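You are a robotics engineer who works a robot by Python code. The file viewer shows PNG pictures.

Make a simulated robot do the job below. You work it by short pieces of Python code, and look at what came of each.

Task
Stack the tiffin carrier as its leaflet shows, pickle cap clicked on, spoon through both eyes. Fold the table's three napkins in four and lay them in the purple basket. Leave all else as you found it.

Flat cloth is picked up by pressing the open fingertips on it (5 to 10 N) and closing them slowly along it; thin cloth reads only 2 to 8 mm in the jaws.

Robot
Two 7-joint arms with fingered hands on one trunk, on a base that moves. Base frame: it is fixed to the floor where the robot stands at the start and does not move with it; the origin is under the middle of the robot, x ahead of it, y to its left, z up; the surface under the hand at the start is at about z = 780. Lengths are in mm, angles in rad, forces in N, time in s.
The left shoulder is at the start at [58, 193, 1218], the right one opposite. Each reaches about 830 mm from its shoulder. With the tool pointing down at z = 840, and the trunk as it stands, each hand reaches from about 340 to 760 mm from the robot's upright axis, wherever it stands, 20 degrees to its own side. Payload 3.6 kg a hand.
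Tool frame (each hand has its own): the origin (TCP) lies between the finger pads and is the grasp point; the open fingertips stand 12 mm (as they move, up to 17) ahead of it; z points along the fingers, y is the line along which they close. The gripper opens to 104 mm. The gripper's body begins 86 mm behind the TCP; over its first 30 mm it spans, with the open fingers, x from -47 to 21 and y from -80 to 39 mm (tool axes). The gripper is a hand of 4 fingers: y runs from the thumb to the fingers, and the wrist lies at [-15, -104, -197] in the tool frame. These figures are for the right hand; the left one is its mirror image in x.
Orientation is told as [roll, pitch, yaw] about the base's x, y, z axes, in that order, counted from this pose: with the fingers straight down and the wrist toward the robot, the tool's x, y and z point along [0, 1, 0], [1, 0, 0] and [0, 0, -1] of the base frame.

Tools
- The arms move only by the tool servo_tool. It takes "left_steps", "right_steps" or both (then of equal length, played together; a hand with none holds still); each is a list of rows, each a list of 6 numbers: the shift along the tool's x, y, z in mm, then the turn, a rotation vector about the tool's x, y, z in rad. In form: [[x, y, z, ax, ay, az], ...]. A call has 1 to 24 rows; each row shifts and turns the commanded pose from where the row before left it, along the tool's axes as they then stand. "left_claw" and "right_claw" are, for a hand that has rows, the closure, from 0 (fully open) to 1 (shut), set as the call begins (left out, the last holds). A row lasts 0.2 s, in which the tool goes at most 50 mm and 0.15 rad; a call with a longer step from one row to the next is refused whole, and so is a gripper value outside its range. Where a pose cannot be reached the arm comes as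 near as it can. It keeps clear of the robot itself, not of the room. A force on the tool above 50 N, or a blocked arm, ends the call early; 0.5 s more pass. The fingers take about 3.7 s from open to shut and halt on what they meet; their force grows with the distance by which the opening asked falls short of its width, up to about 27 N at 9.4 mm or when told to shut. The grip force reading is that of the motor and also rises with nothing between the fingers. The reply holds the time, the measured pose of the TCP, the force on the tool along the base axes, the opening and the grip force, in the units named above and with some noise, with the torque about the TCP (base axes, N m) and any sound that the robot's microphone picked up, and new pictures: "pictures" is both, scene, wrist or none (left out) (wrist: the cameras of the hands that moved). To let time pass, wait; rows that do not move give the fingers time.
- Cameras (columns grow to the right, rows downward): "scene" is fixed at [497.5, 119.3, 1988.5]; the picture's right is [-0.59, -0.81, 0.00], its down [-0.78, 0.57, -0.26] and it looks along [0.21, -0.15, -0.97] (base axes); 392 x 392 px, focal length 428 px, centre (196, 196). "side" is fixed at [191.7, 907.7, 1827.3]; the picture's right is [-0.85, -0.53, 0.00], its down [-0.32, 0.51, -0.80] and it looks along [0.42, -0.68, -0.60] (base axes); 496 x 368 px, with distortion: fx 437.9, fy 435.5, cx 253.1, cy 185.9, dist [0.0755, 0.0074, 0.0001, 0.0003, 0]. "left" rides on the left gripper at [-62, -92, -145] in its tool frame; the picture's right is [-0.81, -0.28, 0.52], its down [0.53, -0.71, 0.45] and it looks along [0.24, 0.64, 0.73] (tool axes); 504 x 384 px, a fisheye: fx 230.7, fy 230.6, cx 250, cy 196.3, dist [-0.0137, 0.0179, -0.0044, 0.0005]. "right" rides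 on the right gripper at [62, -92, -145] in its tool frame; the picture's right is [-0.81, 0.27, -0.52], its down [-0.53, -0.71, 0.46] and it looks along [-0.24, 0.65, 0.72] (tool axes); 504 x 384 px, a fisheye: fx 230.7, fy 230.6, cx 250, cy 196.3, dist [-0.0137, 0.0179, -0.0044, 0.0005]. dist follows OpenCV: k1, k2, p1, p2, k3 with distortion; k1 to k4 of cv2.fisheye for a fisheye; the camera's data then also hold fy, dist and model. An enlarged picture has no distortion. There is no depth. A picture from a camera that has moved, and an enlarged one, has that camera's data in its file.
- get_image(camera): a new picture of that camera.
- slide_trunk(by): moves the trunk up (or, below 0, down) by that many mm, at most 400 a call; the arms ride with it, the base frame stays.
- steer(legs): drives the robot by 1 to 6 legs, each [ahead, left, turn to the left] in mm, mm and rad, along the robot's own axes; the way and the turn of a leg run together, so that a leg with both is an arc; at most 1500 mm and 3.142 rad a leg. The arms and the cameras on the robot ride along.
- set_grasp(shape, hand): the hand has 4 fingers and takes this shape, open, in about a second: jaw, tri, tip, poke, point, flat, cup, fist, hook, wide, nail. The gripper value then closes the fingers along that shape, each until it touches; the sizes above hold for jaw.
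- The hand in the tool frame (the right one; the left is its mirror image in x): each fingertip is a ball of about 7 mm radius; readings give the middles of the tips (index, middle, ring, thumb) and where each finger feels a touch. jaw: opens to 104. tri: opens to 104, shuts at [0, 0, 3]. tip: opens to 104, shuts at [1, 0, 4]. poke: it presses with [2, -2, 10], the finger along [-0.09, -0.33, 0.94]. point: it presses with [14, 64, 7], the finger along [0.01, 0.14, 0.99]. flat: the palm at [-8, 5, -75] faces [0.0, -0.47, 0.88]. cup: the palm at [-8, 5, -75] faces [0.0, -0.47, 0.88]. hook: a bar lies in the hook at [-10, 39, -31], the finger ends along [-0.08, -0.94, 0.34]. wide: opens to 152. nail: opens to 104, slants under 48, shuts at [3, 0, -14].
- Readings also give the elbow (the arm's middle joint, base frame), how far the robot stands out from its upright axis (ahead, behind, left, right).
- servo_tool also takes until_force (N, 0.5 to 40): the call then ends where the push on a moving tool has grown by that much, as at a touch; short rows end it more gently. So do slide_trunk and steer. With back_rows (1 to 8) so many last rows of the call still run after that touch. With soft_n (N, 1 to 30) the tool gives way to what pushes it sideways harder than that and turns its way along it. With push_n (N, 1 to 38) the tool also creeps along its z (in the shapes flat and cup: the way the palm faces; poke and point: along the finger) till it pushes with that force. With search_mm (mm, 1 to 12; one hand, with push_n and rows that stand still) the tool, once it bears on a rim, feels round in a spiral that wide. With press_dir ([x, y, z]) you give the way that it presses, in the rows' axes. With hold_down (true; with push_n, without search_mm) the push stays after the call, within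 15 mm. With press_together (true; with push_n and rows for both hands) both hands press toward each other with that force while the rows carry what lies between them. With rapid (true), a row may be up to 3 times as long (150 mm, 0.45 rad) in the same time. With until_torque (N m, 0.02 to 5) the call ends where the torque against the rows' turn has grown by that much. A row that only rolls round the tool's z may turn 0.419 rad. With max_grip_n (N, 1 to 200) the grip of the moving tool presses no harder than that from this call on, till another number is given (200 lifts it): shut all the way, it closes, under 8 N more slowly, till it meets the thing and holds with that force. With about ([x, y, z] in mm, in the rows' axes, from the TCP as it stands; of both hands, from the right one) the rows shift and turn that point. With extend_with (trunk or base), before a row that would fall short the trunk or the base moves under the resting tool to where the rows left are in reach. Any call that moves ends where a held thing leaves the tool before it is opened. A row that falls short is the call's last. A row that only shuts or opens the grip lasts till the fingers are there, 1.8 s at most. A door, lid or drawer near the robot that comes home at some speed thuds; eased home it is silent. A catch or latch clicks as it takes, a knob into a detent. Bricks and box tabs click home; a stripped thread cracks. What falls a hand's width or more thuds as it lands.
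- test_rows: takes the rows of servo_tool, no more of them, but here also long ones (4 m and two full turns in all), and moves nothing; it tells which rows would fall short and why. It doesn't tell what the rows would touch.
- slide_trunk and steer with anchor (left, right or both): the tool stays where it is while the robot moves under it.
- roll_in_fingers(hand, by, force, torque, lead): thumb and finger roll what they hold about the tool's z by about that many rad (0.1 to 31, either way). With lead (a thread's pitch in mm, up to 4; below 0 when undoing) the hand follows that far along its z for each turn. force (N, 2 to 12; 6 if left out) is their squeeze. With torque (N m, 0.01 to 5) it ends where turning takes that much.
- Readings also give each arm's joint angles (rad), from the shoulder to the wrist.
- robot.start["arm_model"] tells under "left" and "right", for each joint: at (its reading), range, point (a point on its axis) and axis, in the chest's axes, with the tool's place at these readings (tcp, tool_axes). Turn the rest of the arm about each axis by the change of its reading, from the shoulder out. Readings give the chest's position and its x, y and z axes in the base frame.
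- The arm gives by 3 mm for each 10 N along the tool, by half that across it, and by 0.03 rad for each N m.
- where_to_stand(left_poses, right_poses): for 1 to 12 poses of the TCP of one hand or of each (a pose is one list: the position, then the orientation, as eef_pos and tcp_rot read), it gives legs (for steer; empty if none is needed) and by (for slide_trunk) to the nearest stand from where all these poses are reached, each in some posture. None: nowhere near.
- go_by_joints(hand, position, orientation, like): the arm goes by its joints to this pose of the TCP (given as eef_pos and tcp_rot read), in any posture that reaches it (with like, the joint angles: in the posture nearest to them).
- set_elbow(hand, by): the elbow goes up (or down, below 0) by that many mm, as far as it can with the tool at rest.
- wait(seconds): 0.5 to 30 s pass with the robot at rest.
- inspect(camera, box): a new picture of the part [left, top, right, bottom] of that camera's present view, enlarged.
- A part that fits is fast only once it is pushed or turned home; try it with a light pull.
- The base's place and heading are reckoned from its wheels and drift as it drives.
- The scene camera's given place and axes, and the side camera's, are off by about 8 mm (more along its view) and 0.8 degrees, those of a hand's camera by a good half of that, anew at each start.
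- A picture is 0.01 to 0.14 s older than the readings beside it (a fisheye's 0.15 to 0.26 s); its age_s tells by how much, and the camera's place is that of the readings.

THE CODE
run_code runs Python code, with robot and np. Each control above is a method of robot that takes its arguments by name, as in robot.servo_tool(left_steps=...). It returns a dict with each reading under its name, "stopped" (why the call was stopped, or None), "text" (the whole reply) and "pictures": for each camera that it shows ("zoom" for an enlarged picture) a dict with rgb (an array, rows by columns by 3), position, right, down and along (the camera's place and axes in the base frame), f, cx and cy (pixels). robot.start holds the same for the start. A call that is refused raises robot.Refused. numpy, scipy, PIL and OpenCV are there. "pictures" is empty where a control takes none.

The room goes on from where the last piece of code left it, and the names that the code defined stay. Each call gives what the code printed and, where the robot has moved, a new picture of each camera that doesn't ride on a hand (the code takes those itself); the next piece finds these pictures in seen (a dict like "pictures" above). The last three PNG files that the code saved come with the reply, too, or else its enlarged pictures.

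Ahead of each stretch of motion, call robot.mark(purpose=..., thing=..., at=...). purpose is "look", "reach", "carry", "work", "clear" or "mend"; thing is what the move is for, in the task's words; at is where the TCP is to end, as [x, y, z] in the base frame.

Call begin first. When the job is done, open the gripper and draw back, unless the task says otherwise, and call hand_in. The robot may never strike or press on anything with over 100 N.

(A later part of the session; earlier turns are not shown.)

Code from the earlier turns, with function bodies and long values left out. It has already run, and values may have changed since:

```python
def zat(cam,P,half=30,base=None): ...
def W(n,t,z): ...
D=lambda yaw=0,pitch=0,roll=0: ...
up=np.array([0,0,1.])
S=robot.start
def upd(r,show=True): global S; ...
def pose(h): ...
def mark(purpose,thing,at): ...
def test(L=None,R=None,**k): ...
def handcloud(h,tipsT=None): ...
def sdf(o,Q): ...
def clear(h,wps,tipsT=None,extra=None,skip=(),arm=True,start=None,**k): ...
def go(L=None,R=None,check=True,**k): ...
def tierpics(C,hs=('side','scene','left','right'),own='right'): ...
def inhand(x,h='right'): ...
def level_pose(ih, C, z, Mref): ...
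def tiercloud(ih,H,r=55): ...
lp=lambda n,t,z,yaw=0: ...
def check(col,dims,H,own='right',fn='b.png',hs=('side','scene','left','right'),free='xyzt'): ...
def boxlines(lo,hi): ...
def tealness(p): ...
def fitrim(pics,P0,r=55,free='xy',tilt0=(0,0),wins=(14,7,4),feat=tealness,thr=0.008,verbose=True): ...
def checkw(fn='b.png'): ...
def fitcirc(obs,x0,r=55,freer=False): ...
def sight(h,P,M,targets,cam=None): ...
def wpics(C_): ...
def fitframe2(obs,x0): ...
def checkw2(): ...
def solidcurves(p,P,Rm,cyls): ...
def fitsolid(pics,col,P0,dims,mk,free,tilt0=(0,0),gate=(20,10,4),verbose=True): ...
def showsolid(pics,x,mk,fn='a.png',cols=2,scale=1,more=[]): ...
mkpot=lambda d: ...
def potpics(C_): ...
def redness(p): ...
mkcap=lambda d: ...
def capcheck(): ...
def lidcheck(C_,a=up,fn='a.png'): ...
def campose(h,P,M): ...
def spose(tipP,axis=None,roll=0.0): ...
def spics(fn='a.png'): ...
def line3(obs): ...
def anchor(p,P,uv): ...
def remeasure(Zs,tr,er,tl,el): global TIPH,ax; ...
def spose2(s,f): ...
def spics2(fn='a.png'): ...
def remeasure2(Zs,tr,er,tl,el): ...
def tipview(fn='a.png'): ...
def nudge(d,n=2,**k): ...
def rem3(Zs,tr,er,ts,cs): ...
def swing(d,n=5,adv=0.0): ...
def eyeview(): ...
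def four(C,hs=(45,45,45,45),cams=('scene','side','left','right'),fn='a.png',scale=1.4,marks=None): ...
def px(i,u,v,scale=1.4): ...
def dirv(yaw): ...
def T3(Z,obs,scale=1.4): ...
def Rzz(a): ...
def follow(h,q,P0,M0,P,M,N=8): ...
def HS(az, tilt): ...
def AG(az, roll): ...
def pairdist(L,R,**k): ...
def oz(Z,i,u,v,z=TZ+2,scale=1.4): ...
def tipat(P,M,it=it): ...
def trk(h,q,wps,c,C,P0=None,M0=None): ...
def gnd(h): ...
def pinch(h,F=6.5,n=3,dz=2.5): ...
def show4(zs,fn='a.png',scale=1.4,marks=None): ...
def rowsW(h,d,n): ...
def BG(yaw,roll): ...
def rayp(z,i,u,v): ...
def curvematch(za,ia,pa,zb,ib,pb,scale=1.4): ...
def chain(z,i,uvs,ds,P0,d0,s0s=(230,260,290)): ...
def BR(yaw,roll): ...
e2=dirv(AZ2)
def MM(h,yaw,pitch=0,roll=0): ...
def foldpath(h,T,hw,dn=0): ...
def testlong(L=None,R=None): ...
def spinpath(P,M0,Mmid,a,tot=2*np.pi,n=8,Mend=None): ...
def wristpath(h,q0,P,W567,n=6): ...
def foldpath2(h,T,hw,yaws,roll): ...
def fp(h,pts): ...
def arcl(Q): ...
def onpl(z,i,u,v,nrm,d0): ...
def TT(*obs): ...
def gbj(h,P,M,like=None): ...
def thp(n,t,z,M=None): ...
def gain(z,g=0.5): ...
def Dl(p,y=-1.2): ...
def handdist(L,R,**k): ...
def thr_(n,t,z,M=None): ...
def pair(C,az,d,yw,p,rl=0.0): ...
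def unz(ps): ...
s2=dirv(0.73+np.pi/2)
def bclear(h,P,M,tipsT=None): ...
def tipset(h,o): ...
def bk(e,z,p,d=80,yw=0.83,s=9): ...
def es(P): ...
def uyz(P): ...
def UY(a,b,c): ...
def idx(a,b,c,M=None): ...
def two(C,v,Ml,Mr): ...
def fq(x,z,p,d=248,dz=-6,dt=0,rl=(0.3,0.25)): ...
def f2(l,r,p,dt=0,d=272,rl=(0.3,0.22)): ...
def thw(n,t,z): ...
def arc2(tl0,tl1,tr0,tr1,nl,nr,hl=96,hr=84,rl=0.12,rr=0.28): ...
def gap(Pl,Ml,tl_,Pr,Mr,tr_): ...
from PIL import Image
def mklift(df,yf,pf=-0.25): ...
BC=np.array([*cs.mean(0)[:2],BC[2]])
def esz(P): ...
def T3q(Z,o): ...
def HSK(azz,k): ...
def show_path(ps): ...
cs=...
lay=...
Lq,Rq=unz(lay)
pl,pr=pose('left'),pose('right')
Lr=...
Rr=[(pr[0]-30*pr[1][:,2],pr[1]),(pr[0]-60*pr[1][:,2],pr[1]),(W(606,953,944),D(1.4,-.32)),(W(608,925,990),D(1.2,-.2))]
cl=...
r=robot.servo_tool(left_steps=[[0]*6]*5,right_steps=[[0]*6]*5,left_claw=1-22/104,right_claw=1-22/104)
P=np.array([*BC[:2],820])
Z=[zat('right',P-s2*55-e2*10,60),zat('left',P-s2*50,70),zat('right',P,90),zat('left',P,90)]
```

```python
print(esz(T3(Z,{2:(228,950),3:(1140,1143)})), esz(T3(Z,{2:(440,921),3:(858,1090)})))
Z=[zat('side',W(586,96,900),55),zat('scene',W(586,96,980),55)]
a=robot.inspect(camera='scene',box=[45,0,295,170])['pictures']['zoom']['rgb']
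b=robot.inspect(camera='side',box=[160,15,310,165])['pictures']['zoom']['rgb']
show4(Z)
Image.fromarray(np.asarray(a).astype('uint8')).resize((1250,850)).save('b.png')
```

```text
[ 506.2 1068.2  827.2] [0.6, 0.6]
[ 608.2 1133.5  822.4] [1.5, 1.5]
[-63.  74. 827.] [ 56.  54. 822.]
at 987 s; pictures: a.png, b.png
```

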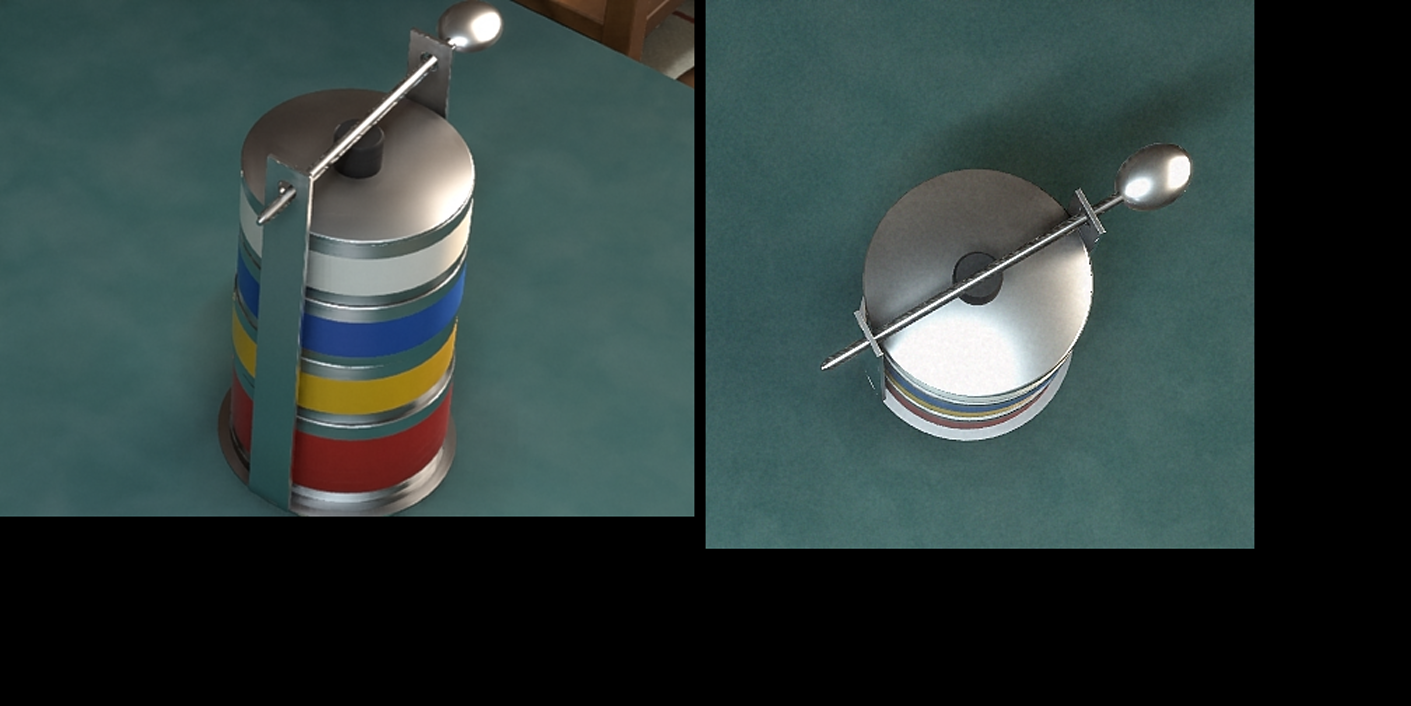

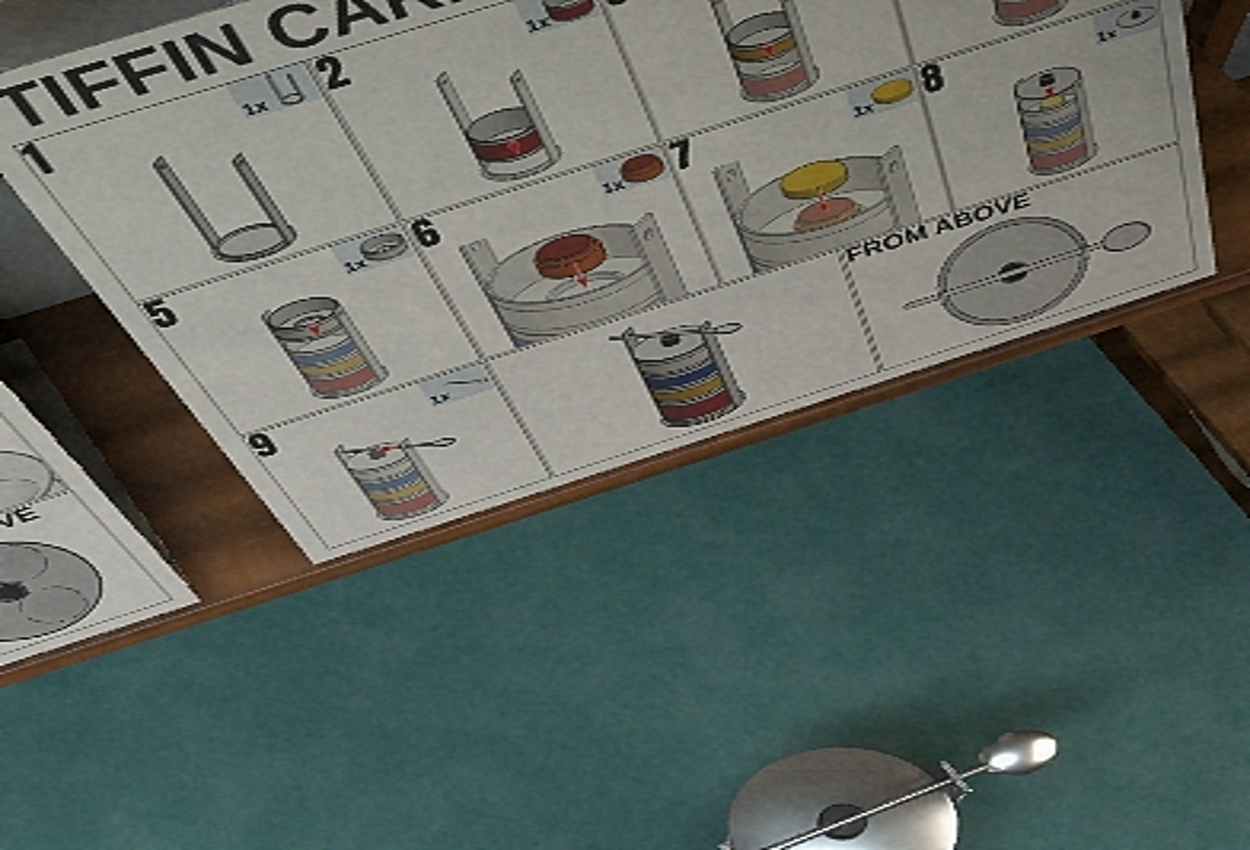

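```python
Lq=[(W(555,1075,1045),D(-0.3,-0.05))]; Rq=[(W(555,790,1045),D(0.6,-0.1))]
handdist(Lq,Rq); test(L=Lq,R=Rq)
mark('clear','napkins in the purple basket',Rq[0][0])
go(L=Lq,R=Rq,v=12,lc=0.0,rc=0.0,hold=3)
P=np.array([*BC[:2],820])
Z=[zat('left',P,110),zat('right',P,80)]
show4([gain(z,0.8) for z in Z])
```

```text
hand gap [118, 140, 163, 185, 207, 220, 221]
7 rows every row is in reach
left fingertips at the last pose, as now bent (base frame): [[739.0, 963.0, 1042.0], [721.0, 982.0, 1093.0], [726.0, 997.0, 1100.0], [706.0, 979.0, 1041.0]]
right fingertips at the last pose, as now bent (base frame): [[692.0, 699.0, 1044.0], [670.0, 679.0, 1092.0], [673.0, 663.0, 1100.0], [657.0, 683.0, 1041.0]]
left nt [ 555.5 1075.2 1045.2] rpy [-0.002, -0.045, -0.299] F [-0.5 -0.5  0.5] T [0.04, -0.03, 0.03] open 98.2 g 0.2 q [1.42, 1.31, -0.87, 2.49, 1.1, -1.3, 0.86] el [ 325.8 1364.  1179. ]
right nt [ 554.6  790.5 1045.4] rpy [-0.003, -0.099, 0.595] F [ 0.2 -0.2  0.6] T [0.0, 0.08, 0.01] open 91.5 g 0.1 q [1.36, 0.9, -0.81, 2.48, 0.99, -1.48, 0.74] el [ 398.   451.5 1110. ]
t 990.7 stopped: None [('left_mean force', [-0.6, -0.37, 0.41]), ('right_mean force', [0.15, -0.21, 0.69]), ("left joints allow a turn about the tool's z of", [4.014, 0.0]), ("right joints allow a turn about the tool's z of", [0.175, -4.014])]
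at 991 s; pictures: scene, side, a.png
```

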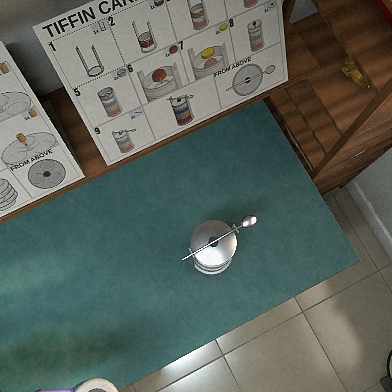

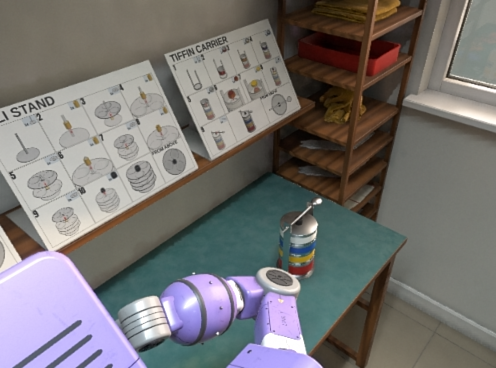

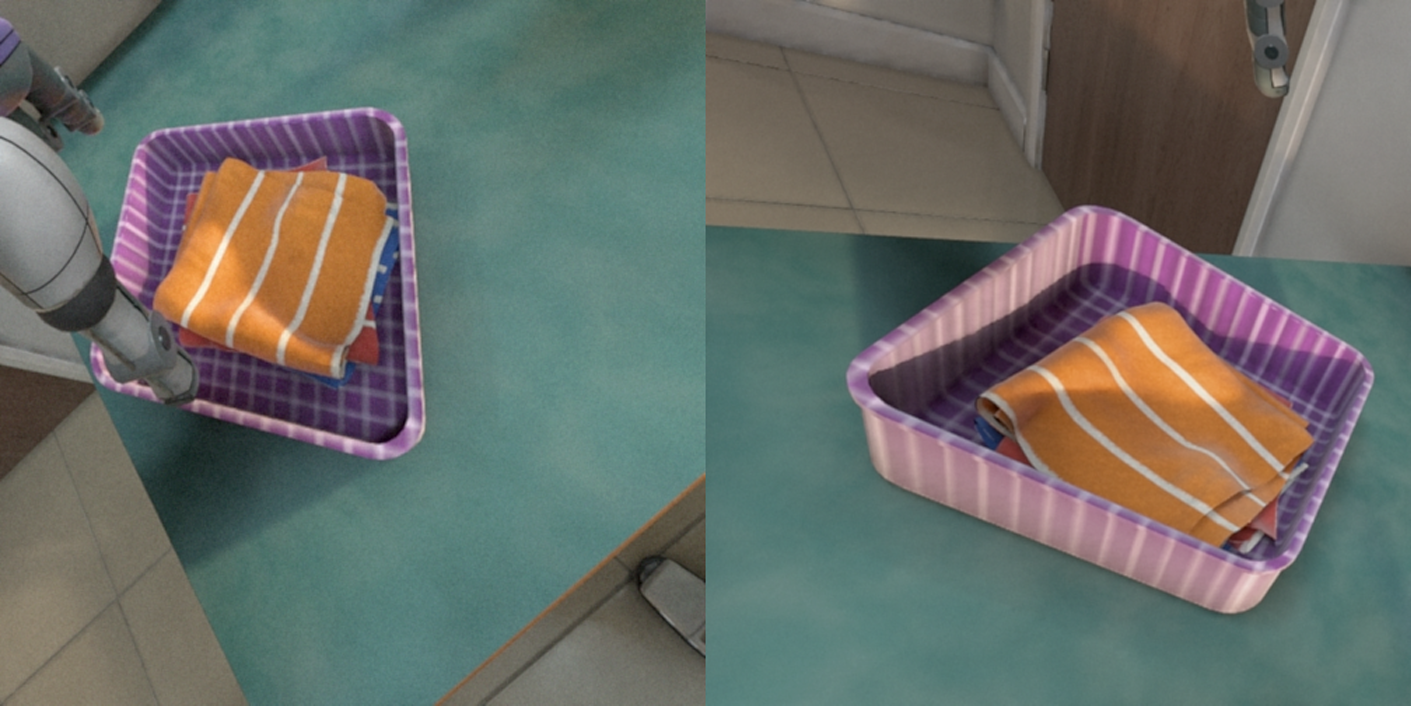

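Request:
hand_in()

```text
Handed in.
```

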